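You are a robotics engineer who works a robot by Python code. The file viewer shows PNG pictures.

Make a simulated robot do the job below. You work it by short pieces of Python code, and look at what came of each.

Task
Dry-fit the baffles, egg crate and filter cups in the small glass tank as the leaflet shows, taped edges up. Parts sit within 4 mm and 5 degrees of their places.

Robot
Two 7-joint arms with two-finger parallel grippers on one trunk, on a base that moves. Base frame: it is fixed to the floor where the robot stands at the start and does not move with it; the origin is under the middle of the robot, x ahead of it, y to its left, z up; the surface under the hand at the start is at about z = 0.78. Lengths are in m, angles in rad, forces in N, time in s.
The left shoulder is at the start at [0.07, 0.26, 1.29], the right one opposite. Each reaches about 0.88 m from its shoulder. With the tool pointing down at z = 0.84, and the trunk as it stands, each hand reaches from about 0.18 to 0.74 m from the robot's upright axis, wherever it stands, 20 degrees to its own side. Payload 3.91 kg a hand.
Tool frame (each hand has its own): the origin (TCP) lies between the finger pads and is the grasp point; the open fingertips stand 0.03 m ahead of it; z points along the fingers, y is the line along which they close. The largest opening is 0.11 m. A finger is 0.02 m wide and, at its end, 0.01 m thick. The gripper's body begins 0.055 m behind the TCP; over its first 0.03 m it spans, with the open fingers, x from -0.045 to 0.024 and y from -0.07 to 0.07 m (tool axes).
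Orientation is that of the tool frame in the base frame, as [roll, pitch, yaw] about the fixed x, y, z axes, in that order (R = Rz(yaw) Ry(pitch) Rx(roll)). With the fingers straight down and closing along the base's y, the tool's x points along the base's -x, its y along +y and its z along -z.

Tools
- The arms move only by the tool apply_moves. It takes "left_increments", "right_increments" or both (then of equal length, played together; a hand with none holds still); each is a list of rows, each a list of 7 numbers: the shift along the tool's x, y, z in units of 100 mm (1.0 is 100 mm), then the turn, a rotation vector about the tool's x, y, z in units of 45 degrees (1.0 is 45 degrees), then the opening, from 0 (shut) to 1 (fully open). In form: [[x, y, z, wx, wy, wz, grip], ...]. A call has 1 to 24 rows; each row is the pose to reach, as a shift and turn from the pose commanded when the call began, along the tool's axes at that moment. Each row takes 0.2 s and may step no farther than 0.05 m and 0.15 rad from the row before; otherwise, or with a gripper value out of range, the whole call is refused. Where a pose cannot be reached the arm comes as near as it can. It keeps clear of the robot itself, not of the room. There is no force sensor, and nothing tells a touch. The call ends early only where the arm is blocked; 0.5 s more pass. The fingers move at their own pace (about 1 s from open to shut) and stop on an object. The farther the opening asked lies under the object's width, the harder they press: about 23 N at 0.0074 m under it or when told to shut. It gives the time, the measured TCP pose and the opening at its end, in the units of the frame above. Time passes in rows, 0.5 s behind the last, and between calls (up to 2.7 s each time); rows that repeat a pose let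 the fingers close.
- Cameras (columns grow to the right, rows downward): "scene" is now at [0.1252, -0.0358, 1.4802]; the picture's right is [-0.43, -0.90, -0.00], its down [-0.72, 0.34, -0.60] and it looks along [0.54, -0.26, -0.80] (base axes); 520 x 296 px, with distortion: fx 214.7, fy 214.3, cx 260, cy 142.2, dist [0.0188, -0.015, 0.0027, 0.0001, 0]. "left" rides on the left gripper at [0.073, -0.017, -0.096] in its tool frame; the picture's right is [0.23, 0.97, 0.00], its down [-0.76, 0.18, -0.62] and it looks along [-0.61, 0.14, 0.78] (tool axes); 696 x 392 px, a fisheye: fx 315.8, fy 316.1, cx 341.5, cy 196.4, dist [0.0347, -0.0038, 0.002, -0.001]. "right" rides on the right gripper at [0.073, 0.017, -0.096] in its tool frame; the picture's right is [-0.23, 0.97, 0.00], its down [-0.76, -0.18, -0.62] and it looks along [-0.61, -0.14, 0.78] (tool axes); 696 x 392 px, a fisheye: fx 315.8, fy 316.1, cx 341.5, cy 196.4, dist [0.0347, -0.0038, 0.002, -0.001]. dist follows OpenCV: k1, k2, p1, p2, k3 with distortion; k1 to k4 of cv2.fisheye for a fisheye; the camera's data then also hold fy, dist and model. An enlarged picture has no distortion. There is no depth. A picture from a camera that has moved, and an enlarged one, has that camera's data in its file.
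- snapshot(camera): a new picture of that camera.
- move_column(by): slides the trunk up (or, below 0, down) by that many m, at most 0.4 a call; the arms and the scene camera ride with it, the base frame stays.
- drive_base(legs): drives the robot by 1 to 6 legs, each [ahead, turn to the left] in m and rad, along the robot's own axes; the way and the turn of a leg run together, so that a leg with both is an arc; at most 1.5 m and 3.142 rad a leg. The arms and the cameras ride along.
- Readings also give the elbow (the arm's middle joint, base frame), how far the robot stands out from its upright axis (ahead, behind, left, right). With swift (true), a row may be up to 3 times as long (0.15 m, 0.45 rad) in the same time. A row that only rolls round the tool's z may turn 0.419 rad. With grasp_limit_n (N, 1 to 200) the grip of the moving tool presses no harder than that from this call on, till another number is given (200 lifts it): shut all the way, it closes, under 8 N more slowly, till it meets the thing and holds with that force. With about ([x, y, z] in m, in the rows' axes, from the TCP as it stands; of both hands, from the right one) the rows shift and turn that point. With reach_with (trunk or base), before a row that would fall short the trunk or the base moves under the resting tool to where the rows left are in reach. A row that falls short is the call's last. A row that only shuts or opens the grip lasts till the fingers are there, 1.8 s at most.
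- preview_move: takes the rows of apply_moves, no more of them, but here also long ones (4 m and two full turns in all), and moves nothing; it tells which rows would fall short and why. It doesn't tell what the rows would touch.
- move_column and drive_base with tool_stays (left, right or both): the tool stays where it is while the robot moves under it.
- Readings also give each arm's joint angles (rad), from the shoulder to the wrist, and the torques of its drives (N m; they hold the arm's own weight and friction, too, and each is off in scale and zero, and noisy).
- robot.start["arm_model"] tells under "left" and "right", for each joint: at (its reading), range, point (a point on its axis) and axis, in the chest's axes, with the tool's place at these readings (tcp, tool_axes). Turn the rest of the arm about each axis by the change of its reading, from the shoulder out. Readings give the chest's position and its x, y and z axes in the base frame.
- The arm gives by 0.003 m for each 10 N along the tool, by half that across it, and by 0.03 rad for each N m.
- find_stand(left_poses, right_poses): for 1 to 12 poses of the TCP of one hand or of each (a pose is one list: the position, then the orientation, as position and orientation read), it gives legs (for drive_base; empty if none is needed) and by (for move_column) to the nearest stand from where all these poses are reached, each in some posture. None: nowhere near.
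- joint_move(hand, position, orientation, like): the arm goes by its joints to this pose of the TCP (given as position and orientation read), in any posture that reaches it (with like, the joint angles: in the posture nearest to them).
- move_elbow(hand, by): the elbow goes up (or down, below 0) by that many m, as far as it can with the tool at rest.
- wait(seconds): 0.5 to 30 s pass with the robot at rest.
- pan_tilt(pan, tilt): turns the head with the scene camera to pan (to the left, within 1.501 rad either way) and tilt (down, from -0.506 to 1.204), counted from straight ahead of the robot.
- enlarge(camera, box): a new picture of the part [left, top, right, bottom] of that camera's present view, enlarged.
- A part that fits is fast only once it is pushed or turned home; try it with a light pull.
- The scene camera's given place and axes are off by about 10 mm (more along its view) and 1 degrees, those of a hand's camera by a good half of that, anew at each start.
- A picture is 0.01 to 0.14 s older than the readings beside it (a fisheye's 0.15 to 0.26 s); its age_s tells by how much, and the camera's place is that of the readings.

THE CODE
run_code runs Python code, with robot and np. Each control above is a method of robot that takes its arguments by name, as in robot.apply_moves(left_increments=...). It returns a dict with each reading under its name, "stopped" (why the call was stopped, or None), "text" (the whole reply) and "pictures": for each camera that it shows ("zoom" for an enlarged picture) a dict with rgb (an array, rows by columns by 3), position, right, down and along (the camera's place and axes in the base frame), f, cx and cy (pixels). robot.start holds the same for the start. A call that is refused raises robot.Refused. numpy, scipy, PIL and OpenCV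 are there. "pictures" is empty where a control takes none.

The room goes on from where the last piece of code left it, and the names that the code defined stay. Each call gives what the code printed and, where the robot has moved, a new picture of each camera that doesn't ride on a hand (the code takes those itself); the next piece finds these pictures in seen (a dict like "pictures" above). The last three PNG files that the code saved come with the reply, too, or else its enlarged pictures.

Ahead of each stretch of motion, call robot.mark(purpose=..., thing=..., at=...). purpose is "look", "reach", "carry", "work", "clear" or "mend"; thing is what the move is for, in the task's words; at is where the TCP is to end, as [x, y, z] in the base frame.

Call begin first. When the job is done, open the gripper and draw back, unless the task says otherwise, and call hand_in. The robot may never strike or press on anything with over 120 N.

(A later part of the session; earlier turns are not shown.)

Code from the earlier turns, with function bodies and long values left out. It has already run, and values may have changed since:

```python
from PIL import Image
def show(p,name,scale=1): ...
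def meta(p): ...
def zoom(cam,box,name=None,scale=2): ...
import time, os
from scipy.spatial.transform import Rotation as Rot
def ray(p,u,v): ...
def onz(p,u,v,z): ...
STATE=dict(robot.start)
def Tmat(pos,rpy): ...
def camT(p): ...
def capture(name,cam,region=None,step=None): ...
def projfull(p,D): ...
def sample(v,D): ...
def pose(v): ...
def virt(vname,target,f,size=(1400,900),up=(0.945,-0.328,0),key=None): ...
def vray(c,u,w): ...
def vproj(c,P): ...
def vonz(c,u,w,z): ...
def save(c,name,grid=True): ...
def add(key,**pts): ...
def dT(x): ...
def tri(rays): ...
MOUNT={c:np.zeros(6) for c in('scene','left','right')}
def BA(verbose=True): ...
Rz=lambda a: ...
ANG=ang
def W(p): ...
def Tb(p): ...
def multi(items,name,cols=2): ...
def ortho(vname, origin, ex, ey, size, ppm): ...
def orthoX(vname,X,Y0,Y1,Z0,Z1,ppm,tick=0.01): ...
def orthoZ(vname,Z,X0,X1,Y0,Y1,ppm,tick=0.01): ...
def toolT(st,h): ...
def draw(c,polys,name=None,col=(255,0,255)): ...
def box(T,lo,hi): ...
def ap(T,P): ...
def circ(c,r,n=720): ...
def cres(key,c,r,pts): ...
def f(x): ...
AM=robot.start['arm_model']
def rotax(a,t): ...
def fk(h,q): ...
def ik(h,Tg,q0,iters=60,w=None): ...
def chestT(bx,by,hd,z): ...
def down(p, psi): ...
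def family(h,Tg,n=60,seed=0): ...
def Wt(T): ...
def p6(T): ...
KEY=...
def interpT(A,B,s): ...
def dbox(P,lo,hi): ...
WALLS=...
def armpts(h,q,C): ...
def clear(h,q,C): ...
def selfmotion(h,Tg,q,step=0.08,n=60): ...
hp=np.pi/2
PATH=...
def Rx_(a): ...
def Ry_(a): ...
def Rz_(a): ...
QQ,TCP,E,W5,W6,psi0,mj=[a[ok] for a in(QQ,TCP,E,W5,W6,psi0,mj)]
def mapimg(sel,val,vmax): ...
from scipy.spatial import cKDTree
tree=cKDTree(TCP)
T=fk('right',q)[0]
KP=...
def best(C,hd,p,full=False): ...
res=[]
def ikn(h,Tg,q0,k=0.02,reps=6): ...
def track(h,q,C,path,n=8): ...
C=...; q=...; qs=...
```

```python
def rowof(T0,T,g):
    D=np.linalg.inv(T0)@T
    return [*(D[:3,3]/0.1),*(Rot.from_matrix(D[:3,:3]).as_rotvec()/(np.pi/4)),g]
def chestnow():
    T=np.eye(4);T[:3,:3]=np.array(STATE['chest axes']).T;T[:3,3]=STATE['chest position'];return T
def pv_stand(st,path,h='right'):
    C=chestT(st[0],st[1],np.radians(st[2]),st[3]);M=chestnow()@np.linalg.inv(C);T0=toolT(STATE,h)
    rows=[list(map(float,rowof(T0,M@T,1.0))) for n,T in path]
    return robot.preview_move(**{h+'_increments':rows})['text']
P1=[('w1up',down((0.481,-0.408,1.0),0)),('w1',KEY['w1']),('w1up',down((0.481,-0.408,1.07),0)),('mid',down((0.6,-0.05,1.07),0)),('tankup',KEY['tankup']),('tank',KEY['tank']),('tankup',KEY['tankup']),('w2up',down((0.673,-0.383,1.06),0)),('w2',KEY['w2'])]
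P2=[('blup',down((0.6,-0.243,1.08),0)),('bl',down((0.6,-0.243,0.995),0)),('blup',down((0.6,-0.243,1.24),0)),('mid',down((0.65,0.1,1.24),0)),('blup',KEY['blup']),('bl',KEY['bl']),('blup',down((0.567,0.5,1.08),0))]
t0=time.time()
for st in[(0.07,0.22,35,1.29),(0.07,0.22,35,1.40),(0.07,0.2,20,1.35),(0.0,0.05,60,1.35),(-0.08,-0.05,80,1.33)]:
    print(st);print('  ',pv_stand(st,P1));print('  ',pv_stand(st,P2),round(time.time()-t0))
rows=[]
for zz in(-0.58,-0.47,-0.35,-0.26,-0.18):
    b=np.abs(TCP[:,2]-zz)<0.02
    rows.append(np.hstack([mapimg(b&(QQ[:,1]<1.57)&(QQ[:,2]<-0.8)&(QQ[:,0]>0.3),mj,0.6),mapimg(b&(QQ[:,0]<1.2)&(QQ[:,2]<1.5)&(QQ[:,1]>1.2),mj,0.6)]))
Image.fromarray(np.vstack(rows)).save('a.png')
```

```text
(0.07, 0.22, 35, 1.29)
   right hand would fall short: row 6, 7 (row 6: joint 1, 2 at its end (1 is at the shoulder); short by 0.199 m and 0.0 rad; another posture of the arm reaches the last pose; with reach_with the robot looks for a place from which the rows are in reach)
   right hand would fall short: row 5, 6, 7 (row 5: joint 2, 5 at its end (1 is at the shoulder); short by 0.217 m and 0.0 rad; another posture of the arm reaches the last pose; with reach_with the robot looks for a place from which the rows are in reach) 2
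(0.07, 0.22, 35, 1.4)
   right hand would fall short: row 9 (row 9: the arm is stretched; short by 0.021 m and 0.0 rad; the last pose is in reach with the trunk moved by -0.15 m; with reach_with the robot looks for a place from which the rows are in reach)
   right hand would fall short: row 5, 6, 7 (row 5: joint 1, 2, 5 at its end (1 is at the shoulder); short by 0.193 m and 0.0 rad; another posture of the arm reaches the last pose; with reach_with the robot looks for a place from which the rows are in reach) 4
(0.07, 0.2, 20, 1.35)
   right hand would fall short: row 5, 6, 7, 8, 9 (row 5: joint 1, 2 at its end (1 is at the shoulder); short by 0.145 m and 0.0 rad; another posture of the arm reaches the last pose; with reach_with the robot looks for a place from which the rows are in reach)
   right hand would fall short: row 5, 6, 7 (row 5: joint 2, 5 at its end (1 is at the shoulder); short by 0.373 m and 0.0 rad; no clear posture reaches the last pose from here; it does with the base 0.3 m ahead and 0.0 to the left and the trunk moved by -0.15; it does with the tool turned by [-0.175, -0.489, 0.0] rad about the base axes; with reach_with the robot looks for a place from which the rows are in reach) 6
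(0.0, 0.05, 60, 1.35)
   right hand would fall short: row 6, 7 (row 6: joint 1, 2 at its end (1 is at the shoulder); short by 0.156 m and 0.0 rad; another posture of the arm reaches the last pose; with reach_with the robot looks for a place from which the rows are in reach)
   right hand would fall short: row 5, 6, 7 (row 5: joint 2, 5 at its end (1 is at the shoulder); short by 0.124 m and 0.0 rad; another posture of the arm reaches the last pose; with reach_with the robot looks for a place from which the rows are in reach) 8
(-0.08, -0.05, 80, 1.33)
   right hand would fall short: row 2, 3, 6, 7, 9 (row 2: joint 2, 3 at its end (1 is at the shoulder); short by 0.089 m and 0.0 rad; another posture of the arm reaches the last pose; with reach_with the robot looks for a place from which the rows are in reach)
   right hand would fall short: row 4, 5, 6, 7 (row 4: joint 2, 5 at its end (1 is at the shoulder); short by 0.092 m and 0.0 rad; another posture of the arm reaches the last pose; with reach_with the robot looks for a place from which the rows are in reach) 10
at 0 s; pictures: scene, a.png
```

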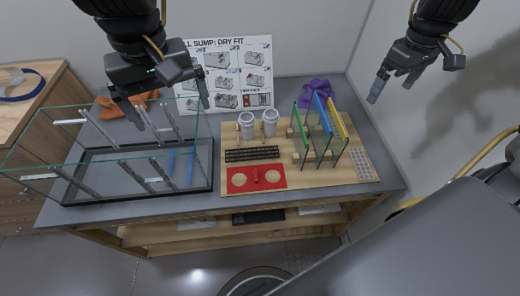

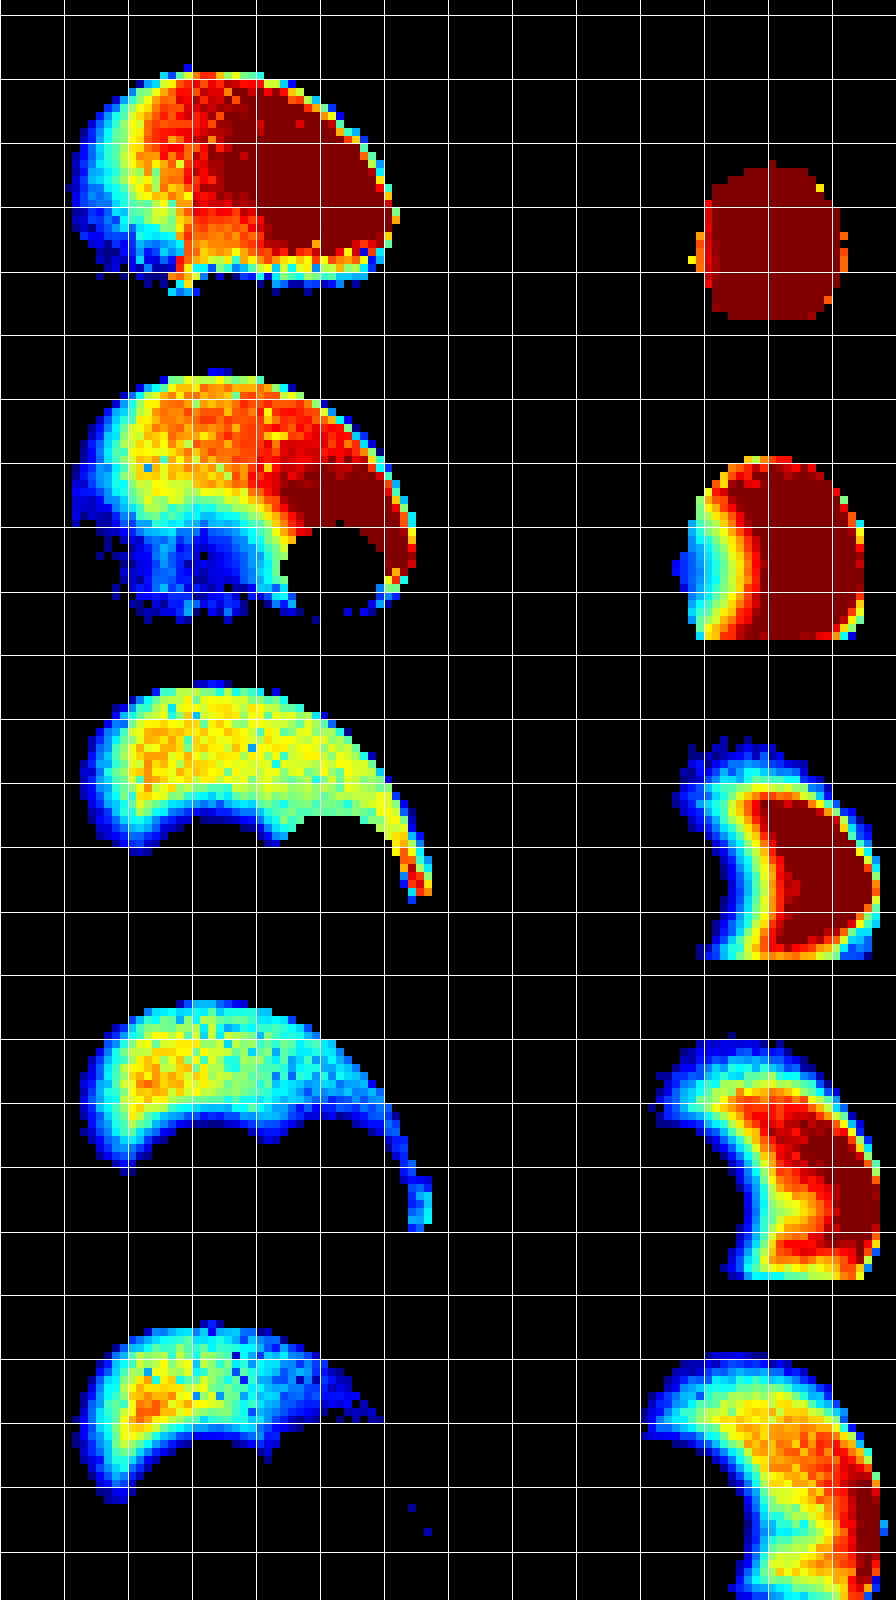

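```python
def D_(x,y,z,psi=0.): return down((x,y,z),psi)
PA=[('w1up',D_(0.481,-0.408,0.98)),('w1',KEY['w1']),('w1up',D_(0.50,-0.408,1.045)),('mid',D_(0.58,-0.05,1.065)),('tankup',D_(0.542,0.256,1.065)),('tank',KEY['tank']),('tankup',D_(0.542,0.256,1.065)),('mid',D_(0.62,-0.05,1.065)),('w2up',D_(0.673,-0.383,1.04)),('w2',KEY['w2']),('w2up',D_(0.673,-0.383,1.045)),('tankup',D_(0.542,0.256,1.065)),
('blkup',D_(0.583,-0.037,1.0,hp)),('blk',KEY['blk']),('blkup',D_(0.583,-0.037,1.065,hp)),('tankup',D_(0.542,0.294,1.065)),('blkp',KEY['blkp'])]
PB=[('yeup',D_(0.6,-0.303,1.04)),('ye',KEY['ye']),('yeup',D_(0.6,-0.303,1.18)),('yeup2',D_(0.567,0.256,1.2)),('yep',D_(0.567,0.256,0.98)),('up',D_(0.567,0.256,1.07)),('gr',D_(0.6,-0.183,1.0)),('gr',D_(0.6,-0.183,0.945)),('grup',D_(0.6,-0.183,1.1)),('grup2',D_(0.567,0.332,1.19)),('grp',D_(0.567,0.332,0.95))]
PC=[('blup',D_(0.6,-0.243,1.06)),('bl',D_(0.6,-0.243,0.995)),('blup',D_(0.6,-0.243,1.07)),('blmid',D_(0.6,0.05,1.24)),('blup2',D_(0.567,0.501,1.235)),('blp',D_(0.567,0.501,1.0)),('up',D_(0.567,0.5,1.07)),('redup',D_(0.52,-0.018,1.07)),('red',KEY['red']),('redup',D_(0.53,0,1.07)),('redup2',D_(0.567,0.562,1.07,hp)),('redp',KEY['redp']),('cupup',D_(0.684,-0.095,1.05)),('cup',D_(0.684,-0.095,0.925)),('cupup',D_(0.66,0.05,1.17)),('cupup2',D_(0.627,0.562,1.17)),('cupp',D_(0.627,0.562,1.01))]
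def stand(S,hd,z):
    b=np.array(S)-(Rz(np.radians(hd))@[0.07,-0.26,0])[:2];return chestT(b[0],b[1],np.radians(hd),z)
def evalp(C,path,verbose=False):
    qs,ok=ik('right',np.linalg.inv(C)@path[0][1],np.array([1.7,0.9,-2.3,1.5,-1.1,0.3,-1.2]))
    r=track('right',qs,C,path,n=5)
    if verbose:
        for nm,q,ok,mm in r: print('  %-7s'%nm,ok,round(mm,2),q.round(2),np.round(clear('right',q,C),3),ap(C,fk('right',q)[1][3]).round(2))
    return np.array([mm if ok else -mm for nm,q,ok,mm in r]).round(2)
for S,hd in[((0.2,-0.05),10),((0.17,-0.07),5),((0.2,-0.08),15),((0.17,-0.03),0)]:
    C=stand(S,hd,1.34);print(S,hd,C[:2,3]);print(evalp(C,PA));print(evalp(stand(S,hd,1.42),PB))
for S,hd in[((0.19,0.15),12),((0.17,0.18),5),((0.2,0.15),5)]:
    C=stand(S,hd,1.42);print(S,hd,C[:2,3]);print(evalp(C,PC))
```

```text
(0.2, -0.05) 10 [0.0859 0.1939]
[ 0.22  0.43  0.17  0.1  -0.09 -0.12 -0.18 -0.08  0.13 -0.14 -0.14 -0.15 -0.16 -0.16 -0.08 -0.07 -0.1 ]
[0.33 0.36 0.1  0.19 0.38 0.38 0.39 0.42 0.28 0.22 0.17]
(0.17, -0.07) 5 [0.0776 0.1829]
[ 0.24  0.35 -0.17  0.08  0.27  0.23  0.25  0.35  0.26  0.12  0.25  0.27  0.38  0.39  0.36  0.18  0.16]
[0.35 0.38 0.17 0.24 0.24 0.25 0.4  0.42 0.31 0.08 0.02]
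(0.2, -0.08) 15 [0.0651 0.153 ]
[ 0.18  0.51  0.41  0.1  -0.1  -0.12 -0.2  -0.09  0.17 -0.07 -0.08 -0.17 -0.18 -0.18 -0.08 -0.08 -0.08]
[0.32 0.36 0.02 0.18 0.38 0.39 0.39 0.42 0.27 0.21 0.15]
(0.17, -0.03) 0 [0.1  0.23]
[ 0.27  0.36  0.12  0.18  0.29  0.26  0.27  0.35  0.26 -0.03  0.02  0.28  0.38  0.39  0.35  0.2   0.18]
[0.36 0.38 0.18 0.25 0.26 0.27 0.4  0.42 0.32 0.11 0.07]
(0.19, 0.15) 12 [0.0675 0.3898]
[ 0.3   0.33  0.27  0.14  0.26  0.3   0.3   0.25  0.36  0.22  0.15  0.13  0.34  0.38  0.25  0.1  -0.05]
(0.17, 0.18) 5 [0.0776 0.4329]
[ 0.33  0.35  0.31  0.17  0.27  0.26  0.26  0.28  0.37  0.28  0.12  0.1   0.33  0.38  0.27  0.07 -0.02]
(0.2, 0.15) 5 [0.1076 0.4029]
[ 0.31  0.34  0.29  0.17  0.22  0.19  0.19  0.28  0.36  0.28  0.05  0.04  0.24  0.38  0.28 -0.03 -0.03]
at 0 s; pictures: none, as the robot has not moved
```

```python
MIR=np.diag([1.,-1,1,1])
def pv_mir(C,path):
    T0=toolT(STATE,'left');Ch=chestnow();Ci=np.linalg.inv(C)
    Ts=[down((0.52,-0.1,-0.2),-hp),down((0.55,-0.35,-0.3),-0.2)]+[Ci@T for n,T in path]
    rows=[list(map(float,rowof(T0,Ch@MIR@T@MIR,1.0))) for T in Ts]
    try: t=robot.preview_move(left_increments=rows)['text']
    except robot.Refused as e: t='REF '+str(e)
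    return t[:130]
PA1=PA[:7];PA2=PA[6:12];PA3=PA[11:]
for S,hd in[((0.2,-0.05),10),((0.17,-0.07),5),((0.2,-0.08),15),((0.17,-0.03),0),((0.19,-0.05),5)]:
    print(S,hd)
    for P,z in((PA1,1.34),(PA2,1.34),(PA3,1.34),(PB[:6],1.42),(PB[5:],1.42)): print('   ',pv_mir(stand(S,hd,z),P))
for S,hd in[((0.19,0.15),12),((0.17,0.18),5),((0.19,0.18),15)]:
    print(S,hd)
    for P,z in((PC[:7],1.42),(PC[6:12],1.42),(PC[11:],1.42)): print('   ',pv_mir(stand(S,hd,z),P))
Image.new('RGB',(8,8)).save('a.png')
```

```text
(0.2, -0.05) 10
    left hand would fall short: row 1, 2, 3, 4, 5, 6, 7, 8, 9 (row 1: joint 3, 7 at its end (1 is at the shoulder); short by 0.141 m a
    left hand would fall short: row 1, 2, 3, 4, 5, 6, 7, 8 (row 1: joint 3, 7 at its end (1 is at the shoulder); short by 0.141 m and 
    left hand would fall short: row 1, 2, 3, 4, 7, 8 (row 1: joint 3, 7 at its end (1 is at the shoulder); short by 0.141 m and 1.187 
    left hand would fall short: row 1, 2, 3, 4, 5, 6, 7, 8 (row 1: joint 3, 7 at its end (1 is at the shoulder); short by 0.141 m and 
    left hand would fall short: row 1, 2, 3, 4, 5, 6, 7, 8 (row 1: joint 3, 7 at its end (1 is at the shoulder); short by 0.141 m and 
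(0.17, -0.07) 5
    left hand would fall short: row 1, 2, 3, 4, 5, 6, 7, 8, 9 (row 1: joint 3, 7 at its end (1 is at the shoulder); short by 0.141 m a
    left hand would fall short: row 1, 2, 3, 4, 5, 6, 7, 8 (row 1: joint 3, 7 at its end (1 is at the shoulder); short by 0.141 m and 
    left hand would fall short: row 1, 2, 3, 4, 7, 8 (row 1: joint 3, 7 at its end (1 is at the shoulder); short by 0.141 m and 1.187 
    left hand would fall short: row 1, 2, 3, 4, 5, 6, 7, 8 (row 1: joint 3, 7 at its end (1 is at the shoulder); short by 0.141 m and 
    left hand would fall short: row 1, 2, 3, 4, 5, 6, 7, 8 (row 1: joint 3, 7 at its end (1 is at the shoulder); short by 0.141 m and 
(0.2, -0.08) 15
    left hand would fall short: row 1, 2, 3, 4, 5, 6, 7, 8, 9 (row 1: joint 3, 7 at its end (1 is at the shoulder); short by 0.141 m a
    left hand would fall short: row 1, 2, 3, 4, 5, 6, 7, 8 (row 1: joint 3, 7 at its end (1 is at the shoulder); short by 0.141 m and 
    left hand would fall short: row 1, 2, 3, 4, 7, 8 (row 1: joint 3, 7 at its end (1 is at the shoulder); short by 0.141 m and 1.187 
    left hand would fall short: row 1, 2, 3, 4, 5, 6, 7, 8 (row 1: joint 3, 7 at its end (1 is at the shoulder); short by 0.141 m and 
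    left hand would fall short: row 1, 2, 3, 4, 5, 6, 7, 8 (row 1: joint 3, 7 at its end (1 is at the shoulder); short by 0.141 m and 
(0.17, -0.03) 0
    left hand would fall short: row 1, 2, 3, 4, 5, 6, 7, 8, 9 (row 1: joint 3, 7 at its end (1 is at the shoulder); short by 0.141 m a
    left hand would fall short: row 1, 2, 3, 4, 5, 6, 7, 8 (row 1: joint 3, 7 at its end (1 is at the shoulder); short by 0.141 m and 
    left hand would fall short: row 1, 2, 3, 4, 7, 8 (row 1: joint 3, 7 at its end (1 is at the shoulder); short by 0.141 m and 1.187 
    left hand would fall short: row 1, 2, 3, 4, 5, 6, 7, 8 (row 1: joint 3, 7 at its end (1 is at the shoulder); short by 0.141 m and 
    left hand would fall short: row 1, 2, 3, 4, 5, 6, 7, 8 (row 1: joint 3, 7 at its end (1 is at the shoulder); short by 0.141 m and 
(0.19, -0.05) 5
    left hand would fall short: row 1, 2, 3, 4, 5, 6, 7, 8, 9 (row 1: joint 3, 7 at its end (1 is at the shoulder); short by 0.141 m a
    left hand would fall short: row 1, 2, 3, 4, 5, 6, 7, 8 (row 1: joint 3, 7 at its end (1 is at the shoulder); short by 0.141 m and 
    left hand would fall short: row 1, 2, 3, 4, 7, 8 (row 1: joint 3, 7 at its end (1 is at the shoulder); short by 0.141 m and 1.187 
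    left hand would fall short: row 1, 2, 3, 4, 5, 6, 7, 8 (row 1: joint 3, 7 at its end (1 is at the shoulder); short by 0.141 m and 
    left hand would fall short: row 1, 2, 3, 4, 5, 6, 7, 8 (row 1: joint 3, 7 at its end (1 is at the shoulder); short by 0.141 m and 
(0.19, 0.15) 12
    left hand would fall short: row 1, 2, 3, 4, 5, 6, 7, 8, 9 (row 1: joint 3, 7 at its end (1 is at the shoulder); short by 0.141 m a
    left hand would fall short: row 1, 2, 3, 4, 5, 6, 7 (row 1: joint 3, 7 at its end (1 is at the shoulder); short by 0.141 m and 1.1
    left hand would fall short: row 1, 2, 3, 4, 5, 6, 7, 8 (row 1: joint 3, 7 at its end (1 is at the shoulder); short by 0.141 m and 
(0.17, 0.18) 5
    left hand would fall short: row 1, 2, 3, 4, 5, 6, 7, 8, 9 (row 1: joint 3, 7 at its end (1 is at the shoulder); short by 0.141 m a
    left hand would fall short: row 1, 2, 3, 4, 5, 6, 7 (row 1: joint 3, 7 at its end (1 is at the shoulder); short by 0.141 m and 1.1
    left hand would fall short: row 1, 2, 3, 4, 5, 6, 7, 8 (row 1: joint 3, 7 at its end (1 is at the shoulder); short by 0.141 m and 
(0.19, 0.18) 15
    left hand would fall short: row 1, 2, 3, 4, 5, 6, 7, 8, 9 (row 1: joint 3, 7 at its end (1 is at the shoulder); short by 0.141 m a
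    left hand would fall short: row 1, 2, 3, 4, 5, 6, 7 (row 1: joint 3, 7 at its end (1 is at the shoulder); short by 0.141 m and 1.1
    left hand would fall short: row 1, 2, 3, 4, 5, 6, 7, 8 (row 1: joint 3, 7 at its end (1 is at the shoulder); short by 0.141 m and
at 0 s; pictures: scene, a.png
```

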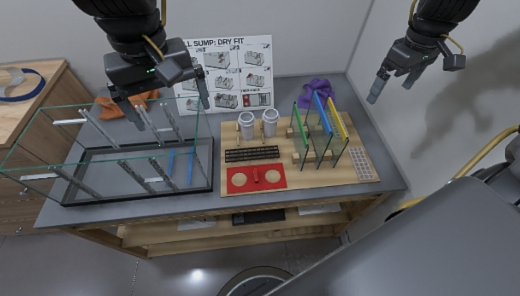

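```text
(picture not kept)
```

```python
def pv_mir(C,path):
    T0=toolT(STATE,'left');Ch=chestnow();Ci=np.linalg.inv(C)
    Ts=[down((0.52,-0.1,-0.2),hp),down((0.55,-0.35,-0.3),0.2)]+[Ci@T for n,T in path]
    rows=[list(map(float,rowof(T0,Ch@MIR@T@MIR,1.0))) for T in Ts]
    try: t=robot.preview_move(left_increments=rows)['text']
    except robot.Refused as e: t='REF '+str(e)
    return t.replace('left hand would fall short','').replace('(1 is at the shoulder)','')[:100]
for S,hd in[((0.2,-0.05),10),((0.17,-0.07),5),((0.2,-0.08),15),((0.17,-0.03),0),((0.19,-0.05),5)]:
    print(S,hd)
    for P,z in((PA1,1.34),(PA2,1.34),(PA3,1.34),(PB[:6],1.42),(PB[5:],1.42)): print('   ',pv_mir(stand(S,hd,z),P))
for S,hd in[((0.19,0.15),12),((0.17,0.18),5),((0.19,0.18),15)]:
    print(S,hd)
    for P,z in((PC[:7],1.42),(PC[6:12],1.42),(PC[11:],1.42)): print('   ',pv_mir(stand(S,hd,z),P))
Image.new('RGB',(8,8)).save('a.png')
```

```text
(0.2, -0.05) 10
    : row 3, 6, 7, 8, 9 (row 3: joint 3, 7 at its end ; short by 0.27 m and 3.857 rad; another posture o
    : row 3, 4, 5, 6, 7, 8 (row 3: joint 3, 7 at its end ; short by 0.181 m and 3.124 rad; another postu
    : row 3, 4, 7, 8 (row 3: joint 3, 7 at its end ; short by 0.181 m and 3.124 rad; another posture of 
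    : row 3 (row 3: joint 3, 7 at its end ; short by 0.178 m and 3.805 rad; another posture of the arm r
    : row 3, 4, 5, 6, 7, 8 (row 3: joint 3, 7 at its end ; short by 0.181 m and 3.194 rad; another postu
(0.17, -0.07) 5
    : row 3 (row 3: joint 3, 7 at its end ; short by 0.225 m and 3.91 rad; another posture of the arm re
    : row 3, 4, 5, 6, 7, 8 (row 3: joint 3, 7 at its end ; short by 0.205 m and 3.176 rad; another postu
    : row 3, 4, 7, 8 (row 3: joint 3, 7 at its end ; short by 0.205 m and 3.176 rad; another posture of 
    : row 3 (row 3: joint 3, 7 at its end ; short by 0.136 m and 3.857 rad; another posture of the arm r
    : row 3, 4, 5, 6, 7, 8 (row 3: joint 3, 7 at its end ; short by 0.208 m and 3.229 rad; the last pose
(0.2, -0.08) 15
    : row 3, 6, 7, 8, 9 (row 3: joint 3, 7 at its end ; short by 0.273 m and 3.752 rad; another posture 
    : row 3, 4, 5, 6, 7, 8 (row 3: joint 3, 7 at its end ; short by 0.175 m and 3.072 rad; another postu
    : row 3, 4, 7, 8 (row 3: joint 3, 7 at its end ; short by 0.175 m and 3.072 rad; another posture of 
    : row 3 (row 3: joint 3, 7 at its end ; short by 0.183 m and 3.7 rad; another posture of the arm rea
    : row 3, 4, 5, 6, 7, 8 (row 3: joint 3, 7 at its end ; short by 0.174 m and 3.124 rad; another postu
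(0.17, -0.03) 0
    : row 3 (row 3: joint 3, 7 at its end ; short by 0.225 m and 4.014 rad; another posture of the arm r
    : row 3, 6 (row 3: joint 3, 7 at its end ; short by 0.208 m and 3.264 rad; another posture of the ar
    : row 3, 4, 5, 6, 7 (row 3: joint 3, 7 at its end ; short by 0.208 m and 3.264 rad; another posture 
    : row 3 (row 3: joint 3, 7 at its end ; short by 0.134 m and 3.944 rad; another posture of the arm r
    : row 3 (row 3: joint 3, 7 at its end ; short by 0.209 m and 3.299 rad; another posture of the arm r
(0.19, -0.05) 5
    : row 3 (row 3: joint 3, 7 at its end ; short by 0.244 m and 3.927 rad; another posture of the arm r
    : row 3, 4, 5, 6, 7, 8 (row 3: joint 3, 7 at its end ; short by 0.198 m and 3.176 rad; another postu
    : row 3, 4, 7, 8 (row 3: joint 3, 7 at its end ; short by 0.198 m and 3.176 rad; another posture of 
    : row 3 (row 3: joint 3, 7 at its end ; short by 0.151 m and 3.875 rad; another posture of the arm r
    : row 3, 4, 5, 6, 7, 8 (row 3: joint 3, 7 at its end ; short by 0.2 m and 3.211 rad; another posture
(0.19, 0.15) 12
    : row 3 (row 3: joint 3, 7 at its end ; short by 0.278 m and 3.91 rad; another posture of the arm re
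    : row 3, 4, 5, 6, 7 (row 3: joint 3, 7 at its end ; short by 0.19 m and 3.142 rad; another posture o
    : row 4, 5, 6, 7, 8 (row 4: joint 3, 7 at its end ; short by 0.443 m and 3.124 rad; another posture 
(0.17, 0.18) 5
    : row 3 (row 3: joint 3, 7 at its end ; short by 0.258 m and 4.014 rad; another posture of the arm r
    : row 3, 4, 5, 6, 7 (row 3: joint 3, 7 at its end ; short by 0.205 m and 3.229 rad; another posture 
    : row 4, 5, 6, 7, 8 (row 4: joint 3, 7 at its end ; short by 0.452 m and 3.176 rad; the last pose is
(0.19, 0.18) 15
    : row 3 (row 3: joint 3, 7 at its end ; short by 0.315 m and 3.892 rad; another posture of the arm r
    : row 3, 4, 5, 6, 7 (row 3: joint 3, 7 at its end ; short by 0.165 m and 3.159 rad; another posture 
    : row 4, 5, 6, 7, 8 (row 4: joint 3, 7 at its end ; short by 0.449 m and 3.159 rad; another posture
at 0 s; pictures: scene, a.png
```

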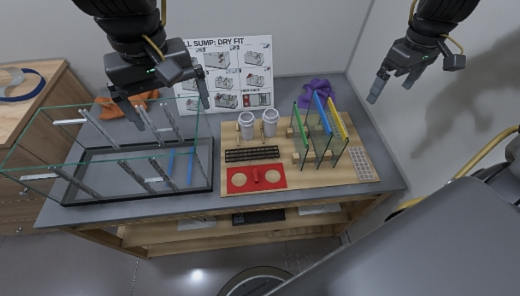

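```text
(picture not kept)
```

```python
def unwrap_rows(rows):
    prev=np.zeros(3);out=[]
    for r in rows:
        r=list(r);v=np.array(r[3:6])*np.pi/4;a=np.linalg.norm(v)
        if a>1e-6:
            alt=v*(a-2*np.pi)/a
            if np.linalg.norm(alt-prev)<np.linalg.norm(v-prev): v=alt
        prev=v;r[3:6]=v/(np.pi/4);out.append([float(x) for x in r])
    return out
def pv_mir(C,path):
    T0=toolT(STATE,'left');Ch=chestnow();Ci=np.linalg.inv(C)
    Ts=[down((0.52,-0.1,-0.2),hp),down((0.55,-0.35,-0.3),0.2)]+[Ci@T for n,T in path]
    rows=unwrap_rows([rowof(T0,Ch@MIR@T@MIR,1.0) for T in Ts])
    try: t=robot.preview_move(left_increments=rows)['text']
    except robot.Refused as e: t='REF '+str(e)
    return t.replace('left hand would fall short','').replace('(1 is at the shoulder)','')[:100]
for S,hd in[((0.2,-0.05),10),((0.17,-0.07),5),((0.2,-0.08),15),((0.17,-0.03),0),((0.19,-0.05),5)]:
    print(S,hd)
    for P,z in((PA1,1.34),(PA2,1.34),(PA3,1.34),(PB[:6],1.42),(PB[5:],1.42)): print('   ',pv_mir(stand(S,hd,z),P))
for S,hd in[((0.19,0.15),12),((0.17,0.18),5),((0.19,0.18),15)]:
    print(S,hd)
    for P,z in((PC[:7],1.42),(PC[6:12],1.42),(PC[11:],1.42)): print('   ',pv_mir(stand(S,hd,z),P))
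Image.new('RGB',(8,8)).save('a.png')
```

```text
(0.2, -0.05) 10
    : row 6, 7, 8, 9 (row 6: joint 5 at its end ; short by 0.304 m and 0.0 rad; another posture of the a
    every row is in reach
    every row is in reach
    every row is in reach
    every row is in reach
(0.17, -0.07) 5
    every row is in reach
    every row is in reach
    every row is in reach
    every row is in reach
    every row is in reach
(0.2, -0.08) 15
    : row 6, 7, 8, 9 (row 6: joint 5 at its end ; short by 0.272 m and 0.0 rad; another posture of the a
    every row is in reach
    every row is in reach
    every row is in reach
    every row is in reach
(0.17, -0.03) 0
    every row is in reach
    : row 6 (row 6: joint 3 at its end ; short by 0.034 m and 0.0 rad; another posture of the arm reache
    every row is in reach
    every row is in reach
    every row is in reach
(0.19, -0.05) 5
    every row is in reach
    every row is in reach
    every row is in reach
    every row is in reach
    every row is in reach
(0.19, 0.15) 12
    every row is in reach
    every row is in reach
    every row is in reach
(0.17, 0.18) 5
    every row is in reach
    every row is in reach
    every row is in reach
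(0.19, 0.18) 15
    every row is in reach
    every row is in reach
    every row is in reach
at 0 s; pictures: scene, a.png
```

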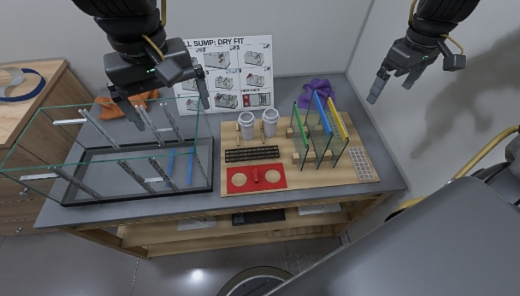

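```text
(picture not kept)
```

```python
C1=stand((0.175,-0.065),5,1.34);print(C1[:3,3])
HANDPTS=np.array([[0,.065,.03],[0,-.065,.03],[.024,.07,-.06],[.024,-.07,-.06],[-.045,.07,-.06],[-.045,-.07,-.06],[.098,0,-.1]])
def jsim(h,qa,qb,C,n=10):
    for s in np.linspace(0,1,n+1):
        q=qa*(1-s)+qb*s;pts,rad,T,P=armpts(h,q,C);H=ap(T,HANDPTS)
        print('  %.1f'%s,T[:3,3].round(3),'zdir',T[:3,2].round(2),'lowest',H[:,2].min().round(3),'Ymin',min(H[:,1].min(),(pts[:,1]-rad).min()).round(3),'elbow',P[3].round(2))
qr=np.array(STATE['right_joint angles'])
for tgt in[D_(0.50,-0.39,1.05),D_(0.52,-0.36,1.08)]:
    q,ok=ik('right',np.linalg.inv(C1)@tgt,np.array([1.7,0.9,-2.3,1.5,-1.1,0.3,-1.2]))
    fam=selfmotion('right',np.linalg.inv(C1)@tgt,q);print(ok,len(fam))
    for f_ in fam[::3]: print(f_.round(2),np.round(clear('right',f_,C1),2))
    qb=max(fam,key=lambda q:clear('right',q,C1)[3]);print(qb);jsim('right',qr,qb,C1)
ql=np.array(STATE['left_joint angles'])
TL=down((0.53,0.62,1.17),np.radians(95));TL[:3,:3]=TL[:3,:3]@Ry_(np.array(np.radians(-25)));print(TL)
q,ok=ik('left',np.linalg.inv(C1)@TL,np.array([2.0,0.6,-2.2,1.9,-1.0,0.3,0.8]));fam=selfmotion('left',np.linalg.inv(C1)@TL,q);print(ok)
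for f_ in fam[::3]: print(f_.round(2),np.round(clear('left',f_,C1),2))
qlb=max(fam,key=lambda q:clear('left',q,C1)[3]);jsim('left',ql,qlb,C1)
```

```text
[0.0826 0.1879 1.34  ]
True 9
[ 2.3   1.44 -2.5   1.73 -1.35  0.05 -1.23] [0.41 0.06 0.16 0.06]
[ 2.15  1.46 -2.32  1.72 -1.39  0.03 -1.24] [0.41 0.06 0.16 0.07]
[ 2.    1.47 -2.14  1.72 -1.42  0.02 -1.25] [0.41 0.06 0.16 0.04]
[ 2.2484  1.4483 -2.4401  1.7281 -1.3662  0.0456 -1.2334]
  0.0 [ 0.489 -0.297  1.194] zdir [ 0.  0. -1.] lowest 1.164 Ymin -0.395 elbow [ 0.28 -0.34  1.59]
  0.1 [ 0.462 -0.357  1.197] zdir [ 0.08  0.   -1.  ] lowest 1.166 Ymin -0.431 elbow [ 0.22 -0.37  1.57]
  0.2 [ 0.432 -0.397  1.18 ] zdir [ 0.13  0.03 -0.99] lowest 1.149 Ymin -0.472 elbow [ 0.17 -0.39  1.53]
  0.3 [ 0.41  -0.416  1.147] zdir [ 0.15  0.08 -0.99] lowest 1.115 Ymin -0.491 elbow [ 0.14 -0.41  1.49]
  0.4 [ 0.399 -0.417  1.107] zdir [ 0.16  0.14 -0.98] lowest 1.075 Ymin -0.507 elbow [ 0.13 -0.43  1.44]
  0.5 [ 0.402 -0.406  1.068] zdir [ 0.15  0.19 -0.97] lowest 1.034 Ymin -0.515 elbow [ 0.13 -0.44  1.39]
  0.6 [ 0.415 -0.389  1.037] zdir [ 0.12  0.23 -0.97] lowest 1.001 Ymin -0.507 elbow [ 0.15 -0.44  1.36]
  0.7 [ 0.435 -0.373  1.019] zdir [ 0.08  0.24 -0.97] lowest 0.979 Ymin -0.504 elbow [ 0.18 -0.44  1.34]
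  0.8 [ 0.458 -0.365  1.014] zdir [ 0.04  0.2  -0.98] lowest 0.974 Ymin -0.502 elbow [ 0.22 -0.44  1.33]
  0.9 [ 0.481 -0.37   1.024] zdir [ 0.01  0.12 -0.99] lowest 0.987 Ymin -0.497 elbow [ 0.25 -0.44  1.34]
  1.0 [ 0.5  -0.39  1.05] zdir [ 0.  0. -1.] lowest 1.02 Ymin -0.491 elbow [ 0.27 -0.43  1.36]
True 5
[ 2.36  1.34 -2.54  1.79 -1.34  0.12 -1.11] [0.41 0.07 0.16 0.02]
[ 2.23  1.37 -2.36  1.78 -1.41  0.09 -1.12] [0.41 0.07 0.16 0.06]
[ 2.3157  1.3535 -2.4795  1.7821 -1.3688  0.1071 -1.1134]
  0.0 [ 0.489 -0.297  1.194] zdir [ 0.  0. -1.] lowest 1.164 Ymin -0.395 elbow [ 0.28 -0.34  1.59]
  0.1 [ 0.46  -0.353  1.195] zdir [ 0.07  0.02 -1.  ] lowest 1.164 Ymin -0.428 elbow [ 0.22 -0.37  1.56]
  0.2 [ 0.431 -0.387  1.173] zdir [ 0.12  0.07 -0.99] lowest 1.143 Ymin -0.465 elbow [ 0.17 -0.4   1.53]
  0.3 [ 0.411 -0.399  1.138] zdir [ 0.15  0.13 -0.98] lowest 1.107 Ymin -0.478 elbow [ 0.14 -0.42  1.48]
  0.4 [ 0.406 -0.393  1.097] zdir [ 0.15  0.2  -0.97] lowest 1.068 Ymin -0.493 elbow [ 0.14 -0.43  1.43]
  0.5 [ 0.414 -0.374  1.062] zdir [ 0.13  0.27 -0.95] lowest 1.031 Ymin -0.501 elbow [ 0.15 -0.44  1.38]
  0.6 [ 0.431 -0.351  1.036] zdir [ 0.1   0.3  -0.95] lowest 1.001 Ymin -0.504 elbow [ 0.17 -0.44  1.35]
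  0.7 [ 0.454 -0.333  1.025] zdir [ 0.06  0.3  -0.95] lowest 0.985 Ymin -0.503 elbow [ 0.21 -0.44  1.33]
  0.8 [ 0.479 -0.326  1.028] zdir [ 0.02  0.24 -0.97] lowest 0.986 Ymin -0.498 elbow [ 0.25 -0.44  1.34]
  0.9 [ 0.502 -0.335  1.046] zdir [ 0.    0.14 -0.99] lowest 1.007 Ymin -0.49 elbow [ 0.28 -0.43  1.36]
  1.0 [ 0.52 -0.36  1.08] zdir [ 0.  0. -1.] lowest 1.05 Ymin -0.481 elbow [ 0.3  -0.42  1.39]
[[-0.079   0.9962  0.0368  0.53  ]
 [ 0.9029  0.0872 -0.421   0.62  ]
 [-0.4226  0.     -0.9063  1.17  ]
 [ 0.      0.      0.      1.    ]]
True
[ 2.35  0.99 -2.52  1.82 -0.88  0.64  0.85] [0.23 0.94 0.16 0.04]
[ 2.26  1.04 -2.36  1.81 -1.01  0.61  0.81] [0.23 0.94 0.16 0.21]
[ 2.16  1.07 -2.18  1.79 -1.12  0.58  0.78] [0.23 0.94 0.16 0.34]
[ 2.05  1.1  -2.    1.78 -1.23  0.54  0.75] [0.23 0.94 0.16 0.24]
[ 1.93  1.12 -1.82  1.77 -1.32  0.51  0.72] [0.23 0.94 0.16 0.14]
[ 1.81  1.12 -1.64  1.75 -1.42  0.47  0.7 ] [0.23 0.94 0.16 0.05]
  0.0 [0.54  0.204 1.261] zdir [ 0.  0. -1.] lowest 1.231 Ymin 0.132 elbow [0.39 0.4  1.61]
  0.1 [0.56  0.24  1.272] zdir [ 0.   -0.06 -1.  ] lowest 1.238 Ymin 0.172 elbow [0.4  0.45 1.61]
  0.2 [0.576 0.28  1.277] zdir [ 0.01 -0.12 -0.99] lowest 1.243 Ymin 0.209 elbow [0.4  0.49 1.6 ]
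  0.3 [0.588 0.322 1.278] zdir [ 0.01 -0.17 -0.99] lowest 1.247 Ymin 0.243 elbow [0.4  0.54 1.59]
  0.4 [0.596 0.366 1.275] zdir [ 0.01 -0.22 -0.98] lowest 1.241 Ymin 0.299 elbow [0.4  0.58 1.58]
  0.5 [0.599 0.412 1.266] zdir [ 0.02 -0.26 -0.97] lowest 1.225 Ymin 0.356 elbow [0.39 0.63 1.56]
  0.6 [0.596 0.457 1.253] zdir [ 0.02 -0.3  -0.95] lowest 1.206 Ymin 0.388 elbow [0.37 0.67 1.54]
  0.7 [0.588 0.501 1.237] zdir [ 0.03 -0.33 -0.94] lowest 1.187 Ymin 0.394 elbow [0.36 0.7  1.51]
  0.8 [0.574 0.544 1.217] zdir [ 0.03 -0.36 -0.93] lowest 1.17 Ymin 0.394 elbow [0.33 0.74 1.49]
  0.9 [0.555 0.584 1.194] zdir [ 0.03 -0.39 -0.92] lowest 1.155 Ymin 0.394 elbow [0.31 0.76 1.46]
  1.0 [0.53 0.62 1.17] zdir [ 0.04 -0.42 -0.91] lowest 1.143 Ymin 0.394 elbow [0.28 0.79 1.44]
at 0 s; pictures: none, as the robot has not moved
```

```python
S1=(0.175,-0.06);H1=4
C1=stand(S1,H1,1.415);print(C1[:3,3])
PA1=[('j',D_(0.53,-0.38,1.13)),('w1up',D_(0.481,-0.408,0.9)),('w1',KEY['w1']),('w1up',D_(0.50,-0.408,1.045)),('mid',D_(0.56,-0.05,1.065)),('tankup',D_(0.542,0.256,1.065)),('tank',KEY['tank']),('tankup',D_(0.542,0.256,1.065)),('mid',D_(0.62,-0.05,1.065)),('w2up',D_(0.673,-0.383,1.04)),('w2',D_(0.673,-0.383,0.93))]
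for P in(PA1,PA3,PB[:6],PB[5:]): print(pv_mir(C1,P))
print(evalp(C1,PA1,True))
tgt=PA1[0][1]
q,ok=ik('right',np.linalg.inv(C1)@tgt,np.array([1.7,0.9,-2.3,1.5,-1.1,0.3,-1.2]));fam=selfmotion('right',np.linalg.inv(C1)@tgt,q)
qb=max(fam,key=lambda q:clear('right',q,C1)[3]);print(qb);jsim('right',qr,qb,C1)
CMD={}
def upd(r):
    for k,v in r.items():
        if k not in('pictures','text','stopped'): STATE[k]=v
    if r.get('stopped'): print('STOPPED:',r['stopped'])
    return r
def TbT(T):
    M=np.eye(4);M[:3,:3]=Rz(-ANG);return M@T
def cur(h='right'): return TbT(toolT(STATE,h))
def desc(T):
    R=T[:3,:3];return 'xyz %s psi %.2f tilt(zx,zy) %.2f %.2f deg'%(T[:3,3].round(4),np.degrees(np.arctan2(R[1,0],R[0,0])),np.degrees(R[0,2]),np.degrees(R[1,2]))
def report(h='right'):
    print('meas',desc(cur(h)),'width',STATE[h+'_width'])
    if h in CMD: print('cmd ',desc(CMD[h]))
    Cc=TbT(chestnow());q=np.array(STATE[h+'_joint angles'])
    print('q',q,'elbow',Tb(STATE[h+'_elbow']).round(3),'chest',Cc[:3,3].round(4),np.degrees(np.arctan2(Cc[1,0],Cc[0,0])).round(2),'clear',np.round(clear(h,q,Cc),3),'t',STATE['time_s'])
    print('tau',STATE[h+'_joint torques'])
def dense(Ts,blend):
    out=[Ts[0]];n=len(Ts)
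    L=[np.linalg.norm(Ts[i+1][:3,3]-Ts[i][:3,3]) for i in range(n-1)]
    bl=list(blend) if np.ndim(blend) else [blend]*(n-2)
    start=Ts[0]
    for i in range(1,n):
        if i<n-1:
            b=bl[i-1];a=interpT(Ts[i],Ts[i-1],min(b/max(L[i-1],1e-9),0.5 if i>1 else 0.9));c=interpT(Ts[i],Ts[i+1],min(b/max(L[i],1e-9),0.5 if i<n-2 else 0.9))
            out+=[interpT(start,a,s) for s in np.linspace(0,1,31)[1:]]
            out+=[interpT(interpT(a,Ts[i],s),interpT(Ts[i],c,s),s) for s in np.linspace(0,1,21)[1:]]
            start=c
        else: out+=[interpT(start,Ts[i],s) for s in np.linspace(0,1,31)[1:]]
    return out
def plan(Ts,blend=0.05,vmax=0.046,v0=0.02,v1=0.012,h='right'):
    D=dense([CMD[h]]+list(Ts),blend)
    ds=[max(np.linalg.norm(b[:3,3]-a[:3,3]),np.linalg.norm(Rot.from_matrix(a[:3,:3].T@b[:3,:3]).as_rotvec())/3.0) for a,b in zip(D,D[1:])]
    s=np.r_[0,np.cumsum(ds)];L=s[-1]
    if L<1e-6: return [D[-1]]
    g=np.linspace(0,L,2001);v=np.minimum(vmax,np.minimum(np.sqrt((v0*.6)**2+2*0.016*g),np.sqrt((v1*.6)**2+2*0.009*(L-g))))
    t=np.r_[0,np.cumsum(np.diff(g)/((v[1:]+v[:-1])/2))];n=int(np.ceil(t[-1]))
    ss=np.interp(np.linspace(0,t[-1],n+1)[1:],t,g);out=[]
    for x in ss:
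        i=min(np.searchsorted(s,x,side='right')-1,len(ds)-1);out.append(interpT(D[i],D[i+1],min(1,(x-s[i])/max(ds[i],1e-12))))
    out[-1]=Ts[-1].copy()
    return out
GRIP={'right':1.0,'left':1.0}
def mkrows(poses,grip,h):
    gs=grip if np.ndim(grip) else [GRIP[h] if grip is None else grip]*len(poses)
    return unwrap_rows([rowof(CMD[h],T,float(g)) for T,g in zip(poses,gs)]),gs
def pv(poses,h='right'):
    return robot.preview_move(**{h+'_increments':mkrows(poses,None,h)[0]})['text']
def run(poses,grip=None,h='right',**kw):
    assert len(poses)<=24,len(poses)
    rows,gs=mkrows(poses,grip,h)
    r=upd(robot.apply_moves(**{h+'_increments':rows},**kw));CMD[h]=poses[-1].copy();GRIP[h]=float(gs[-1])
    extra=[k for k in r if k not in robot.start and k not in('pictures',)]
    if extra: print({k:r[k] for k in extra})
    return r
def mark(purpose,thing,p): robot.mark(purpose=purpose,thing=thing,at=[float(x) for x in W(p).round(4)])
Image.new('RGB',(8,8)).save('a.png')
```

```text
[0.087  0.1945 1.415 ]
every row is in reach
every row is in reach
every row is in reach
every row is in reach
  j       True 0.15 [ 2.11  1.34 -2.34  1.65 -1.32  0.1  -1.22] [0.464 0.075 0.159 0.146] [ 0.3  -0.42  1.45]
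  w1up    True 0.22 [ 1.    1.27 -1.79  1.34 -0.78  0.   -1.41] [0.464 0.087 0.159 0.685] [ 0.31 -0.4   1.33]
  w1      True 0.7 [ 0.74  1.1  -1.63  1.05 -0.69  0.06 -1.51] [0.452 0.095 0.159 0.777] [ 0.33 -0.37  1.27]
  w1up    True 0.24 [ 1.33  1.43 -1.68  1.56 -1.22 -0.03 -1.38] [0.464 0.066 0.159 0.241] [ 0.28 -0.42  1.39]
  mid     True 0.25 [ 1.7   0.66 -2.12  2.   -1.1  -0.09 -0.21] [0.213 0.241 0.159 0.368] [ 0.5  -0.25  1.44]
  tankup  True 0.27 [ 1.66 -0.14 -2.03  1.58 -1.09  0.09  0.21] [0.149 0.43  0.158 0.266] [0.54 0.04 1.44]
  tank    True 0.2 [ 0.97 -0.2  -1.81  0.76 -1.06 -0.32 -0.55] [0.033 0.43  0.159 0.199] [0.46 0.07 1.2 ]
  tankup  True 0.25 [ 1.66 -0.13 -2.03  1.58 -1.1   0.09  0.21] [0.149 0.43  0.158 0.267] [0.54 0.04 1.44]
  mid     True 0.38 [ 1.7   0.6  -2.11  1.76 -1.09  0.02 -0.37] [0.213 0.261 0.159 0.378] [ 0.51 -0.23  1.44]
  w2up    True 0.35 [ 1.53  0.87 -2.12  0.82 -1.11  0.36 -1.46] [0.453 0.12  0.159 0.358] [ 0.46 -0.31  1.39]
  w2      True 0.32 [ 1.23  0.67 -2.25  0.44 -0.83  0.61 -1.4 ] [0.402 0.12  0.159 0.318] [ 0.48 -0.26  1.29]
[0.15 0.22 0.7  0.24 0.25 0.27 0.2  0.25 0.38 0.35 0.32]
[ 2.1404  1.3336 -2.3874  1.6542 -1.3018  0.1055 -1.2191]
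  0.0 [ 0.484 -0.298  1.269] zdir [ 0.  0. -1.] lowest 1.239 Ymin -0.392 elbow [ 0.28 -0.33  1.66]
  0.1 [ 0.459 -0.354  1.268] zdir [ 0.08  0.02 -1.  ] lowest 1.238 Ymin -0.429 elbow [ 0.22 -0.36  1.64]
  0.2 [ 0.433 -0.391  1.247] zdir [ 0.13  0.06 -0.99] lowest 1.217 Ymin -0.469 elbow [ 0.17 -0.39  1.6 ]
  0.3 [ 0.414 -0.408  1.211] zdir [ 0.15  0.12 -0.98] lowest 1.182 Ymin -0.485 elbow [ 0.15 -0.41  1.55]
  0.4 [ 0.408 -0.406  1.17 ] zdir [ 0.16  0.18 -0.97] lowest 1.14 Ymin -0.499 elbow [ 0.14 -0.43  1.51]
  0.5 [ 0.415 -0.393  1.131] zdir [ 0.14  0.24 -0.96] lowest 1.099 Ymin -0.505 elbow [ 0.15 -0.44  1.46]
  0.6 [ 0.432 -0.374  1.102] zdir [ 0.11  0.27 -0.95] lowest 1.066 Ymin -0.499 elbow [ 0.17 -0.44  1.43]
  0.7 [ 0.455 -0.357  1.085] zdir [ 0.07  0.27 -0.96] lowest 1.045 Ymin -0.498 elbow [ 0.21 -0.44  1.41]
  0.8 [ 0.481 -0.35   1.084] zdir [ 0.03  0.23 -0.97] lowest 1.042 Ymin -0.493 elbow [ 0.25 -0.43  1.41]
  0.9 [ 0.507 -0.357  1.098] zdir [ 0.01  0.14 -0.99] lowest 1.06 Ymin -0.485 elbow [ 0.28 -0.42  1.42]
  1.0 [ 0.53 -0.38  1.13] zdir [ 0.  0. -1.] lowest 1.1 Ymin -0.475 elbow [ 0.3  -0.41  1.46]
at 0 s; pictures: scene, a.png
```

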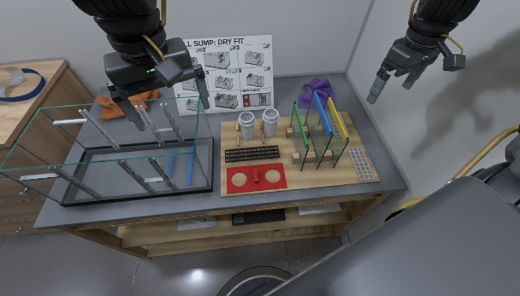

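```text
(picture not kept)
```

```python
C1=stand((0.185,-0.05),5.5,1.415);b=C1[:2,3];print(b)
mark('reach','white egg crate',(0.49,-0.29,1.27))
r=upd(robot.move_column(by=0.12));print(r['text'])
h0=-ANG;hd=np.arctan2(b[1],b[0])
r=upd(robot.drive_base(legs=[[0,float(hd-h0)],[float(np.hypot(*b)),0],[0,float(np.radians(5.5)-hd)]]));print(r['text'])
report('right');report('left')
```

```text
[0.0904 0.2021]
time_s: 2.1
left_position: [0.4571, -0.0241, 1.3292]
left_orientation: [3.138, 0.002, 3.141]
left_width: 0.1103
left_joint angles: [2.433, -0.129, -2.161, 1.712, -0.73, 0.752, -2.803]
left_joint torques: [19.49, 6.33, 5.02, -6.64, -0.11, 0.05, 0.13]
left_elbow: [0.3253, 0.1851, 1.6806]
right_position: [0.3636, -0.5195, 1.2628]
right_orientation: [-3.141, -0.003, -3.141]
right_width: 0.1101
right_joint angles: [-0.204, 2.327, -0.164, 2.114, -0.827, 0.426, 2.297]
right_joint torques: [9.32, 19.18, 3.6, -4.02, 0.32, 0.04, 0.26]
right_elbow: [0.1504, -0.5424, 1.6559]
trunk travel left (down, up): [-0.92, 0.02]
robot x, y, heading: [-0.0014, 0.002, -0.0]
stands out: [0.509, 0.284, 0.323, 0.619]
chest position: [0.001, -0.0007, 1.4098]
chest axes: [[1.0, 0.0, -0.0005], [0.0, 1.0, 0.0005], [0.0005, -0.0005, 1.0]]
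head pan, tilt: [-0.442, 0.929]
time_s: 8.7
left_position: [0.5935, 0.0252, 1.3307]
left_orientation: [-3.141, 0.0, 2.895]
left_width: 0.1103
left_joint angles: [2.435, -0.129, -2.161, 1.709, -0.73, 0.756, -2.803]
left_joint torques: [18.37, 6.35, 5.1, -6.71, -0.01, -0.01, 0.17]
left_elbow: [0.5178, 0.2648, 1.6804]
right_position: [0.3831, -0.4307, 1.2636]
right_orientation: [-3.141, 0.001, 2.895]
right_width: 0.1101
right_joint angles: [-0.204, 2.327, -0.161, 2.112, -0.827, 0.426, 2.299]
right_joint torques: [8.48, 18.99, 3.68, -3.99, 0.3, -0.1, 0.24]
right_elbow: [0.1766, -0.399, 1.6551]
trunk travel left (down, up): [-0.92, 0.02]
robot x, y, heading: [0.1581, 0.1593, -0.248]
stands out: [0.509, 0.284, 0.324, 0.618]
chest position: [0.1571, 0.1614, 1.4098]
chest axes: [[0.9697, -0.2445, -0.0005], [0.2445, 0.9697, -0.0001], [0.0005, -0.0001, 1.0]]
head pan, tilt: [-0.442, 0.929]
meas xyz [ 0.5086 -0.2713  1.2636] psi -173.86 tilt(zx,zy) 0.06 -0.03 deg width 0.1101
q [-0.204  2.327 -0.161  2.112 -0.827  0.426  2.299] elbow [ 0.304 -0.313  1.655] chest [0.0915 0.2058 1.4098] 6.12 clear [0.447 0.177 0.159 0.239] t 8.7
tau [8.48, 18.99, 3.68, -3.99, 0.3, -0.1, 0.24]
meas xyz [0.548  0.2293 1.3307] psi -173.86 tilt(zx,zy) 0.00 -0.03 deg width 0.1103
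q [ 2.435 -0.129 -2.161  1.709 -0.73   0.756 -2.803] elbow [0.394 0.428 1.68 ] chest [0.0915 0.2058 1.4098] 6.12 clear [0.406 0.734 0.11  0.199] t 8.7
tau [18.37, 6.35, 5.1, -6.71, -0.01, -0.01, 0.17]
at 9 s; pictures: scene
```

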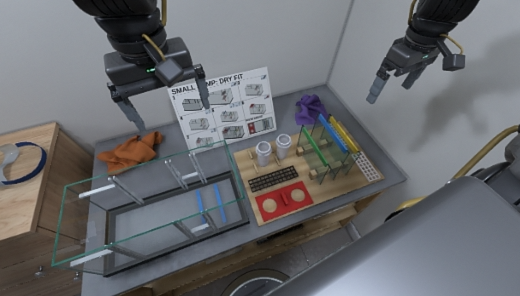

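```python
def region_for(cam,P,pad=8):
    p=robot.snapshot(camera=cam)['pictures'][cam];T=camT(p)@dT(MOUNT[cam])
    u,w=projfull(p,(W(P)-T[:3,3])@T[:3,:3]);H,Wd=p['rgb'].shape[:2]
    return (int(max(0,u.min()-pad)),int(max(0,w.min()-pad)),int(min(Wd,u.max()+pad)),int(min(H,w.max()+pad)))
def cap(name,cam,P=None,region=None):
    if P is not None: region=region_for(cam,P)
    v=capture(name,cam,region);v['Tc']=v['T']@dT(MOUNT[cam]);return v
def boxpts(lo,hi): return np.array([[x,y,z] for x in np.linspace(lo[0],hi[0],4) for y in np.linspace(lo[1],hi[1],4) for z in(lo[2],hi[2])])
TANKP=boxpts((.45,.13,.79),(.68,.62,1.025));BOARDP=boxpts((.43,-.455,.79),(.77,.11,.8))
v=cap('s1','scene',np.vstack([TANKP,BOARDP]));print(len(v['tiles']))
z=zoom('scene',[165,80,235,150],'a.png',3)
save(virt('s1',W((0.6,0.1,0.85)),1300,(1600,900),key='s1all'),'b.png')
```

```text
25
at 9 s; pictures: a.png, b.png
```

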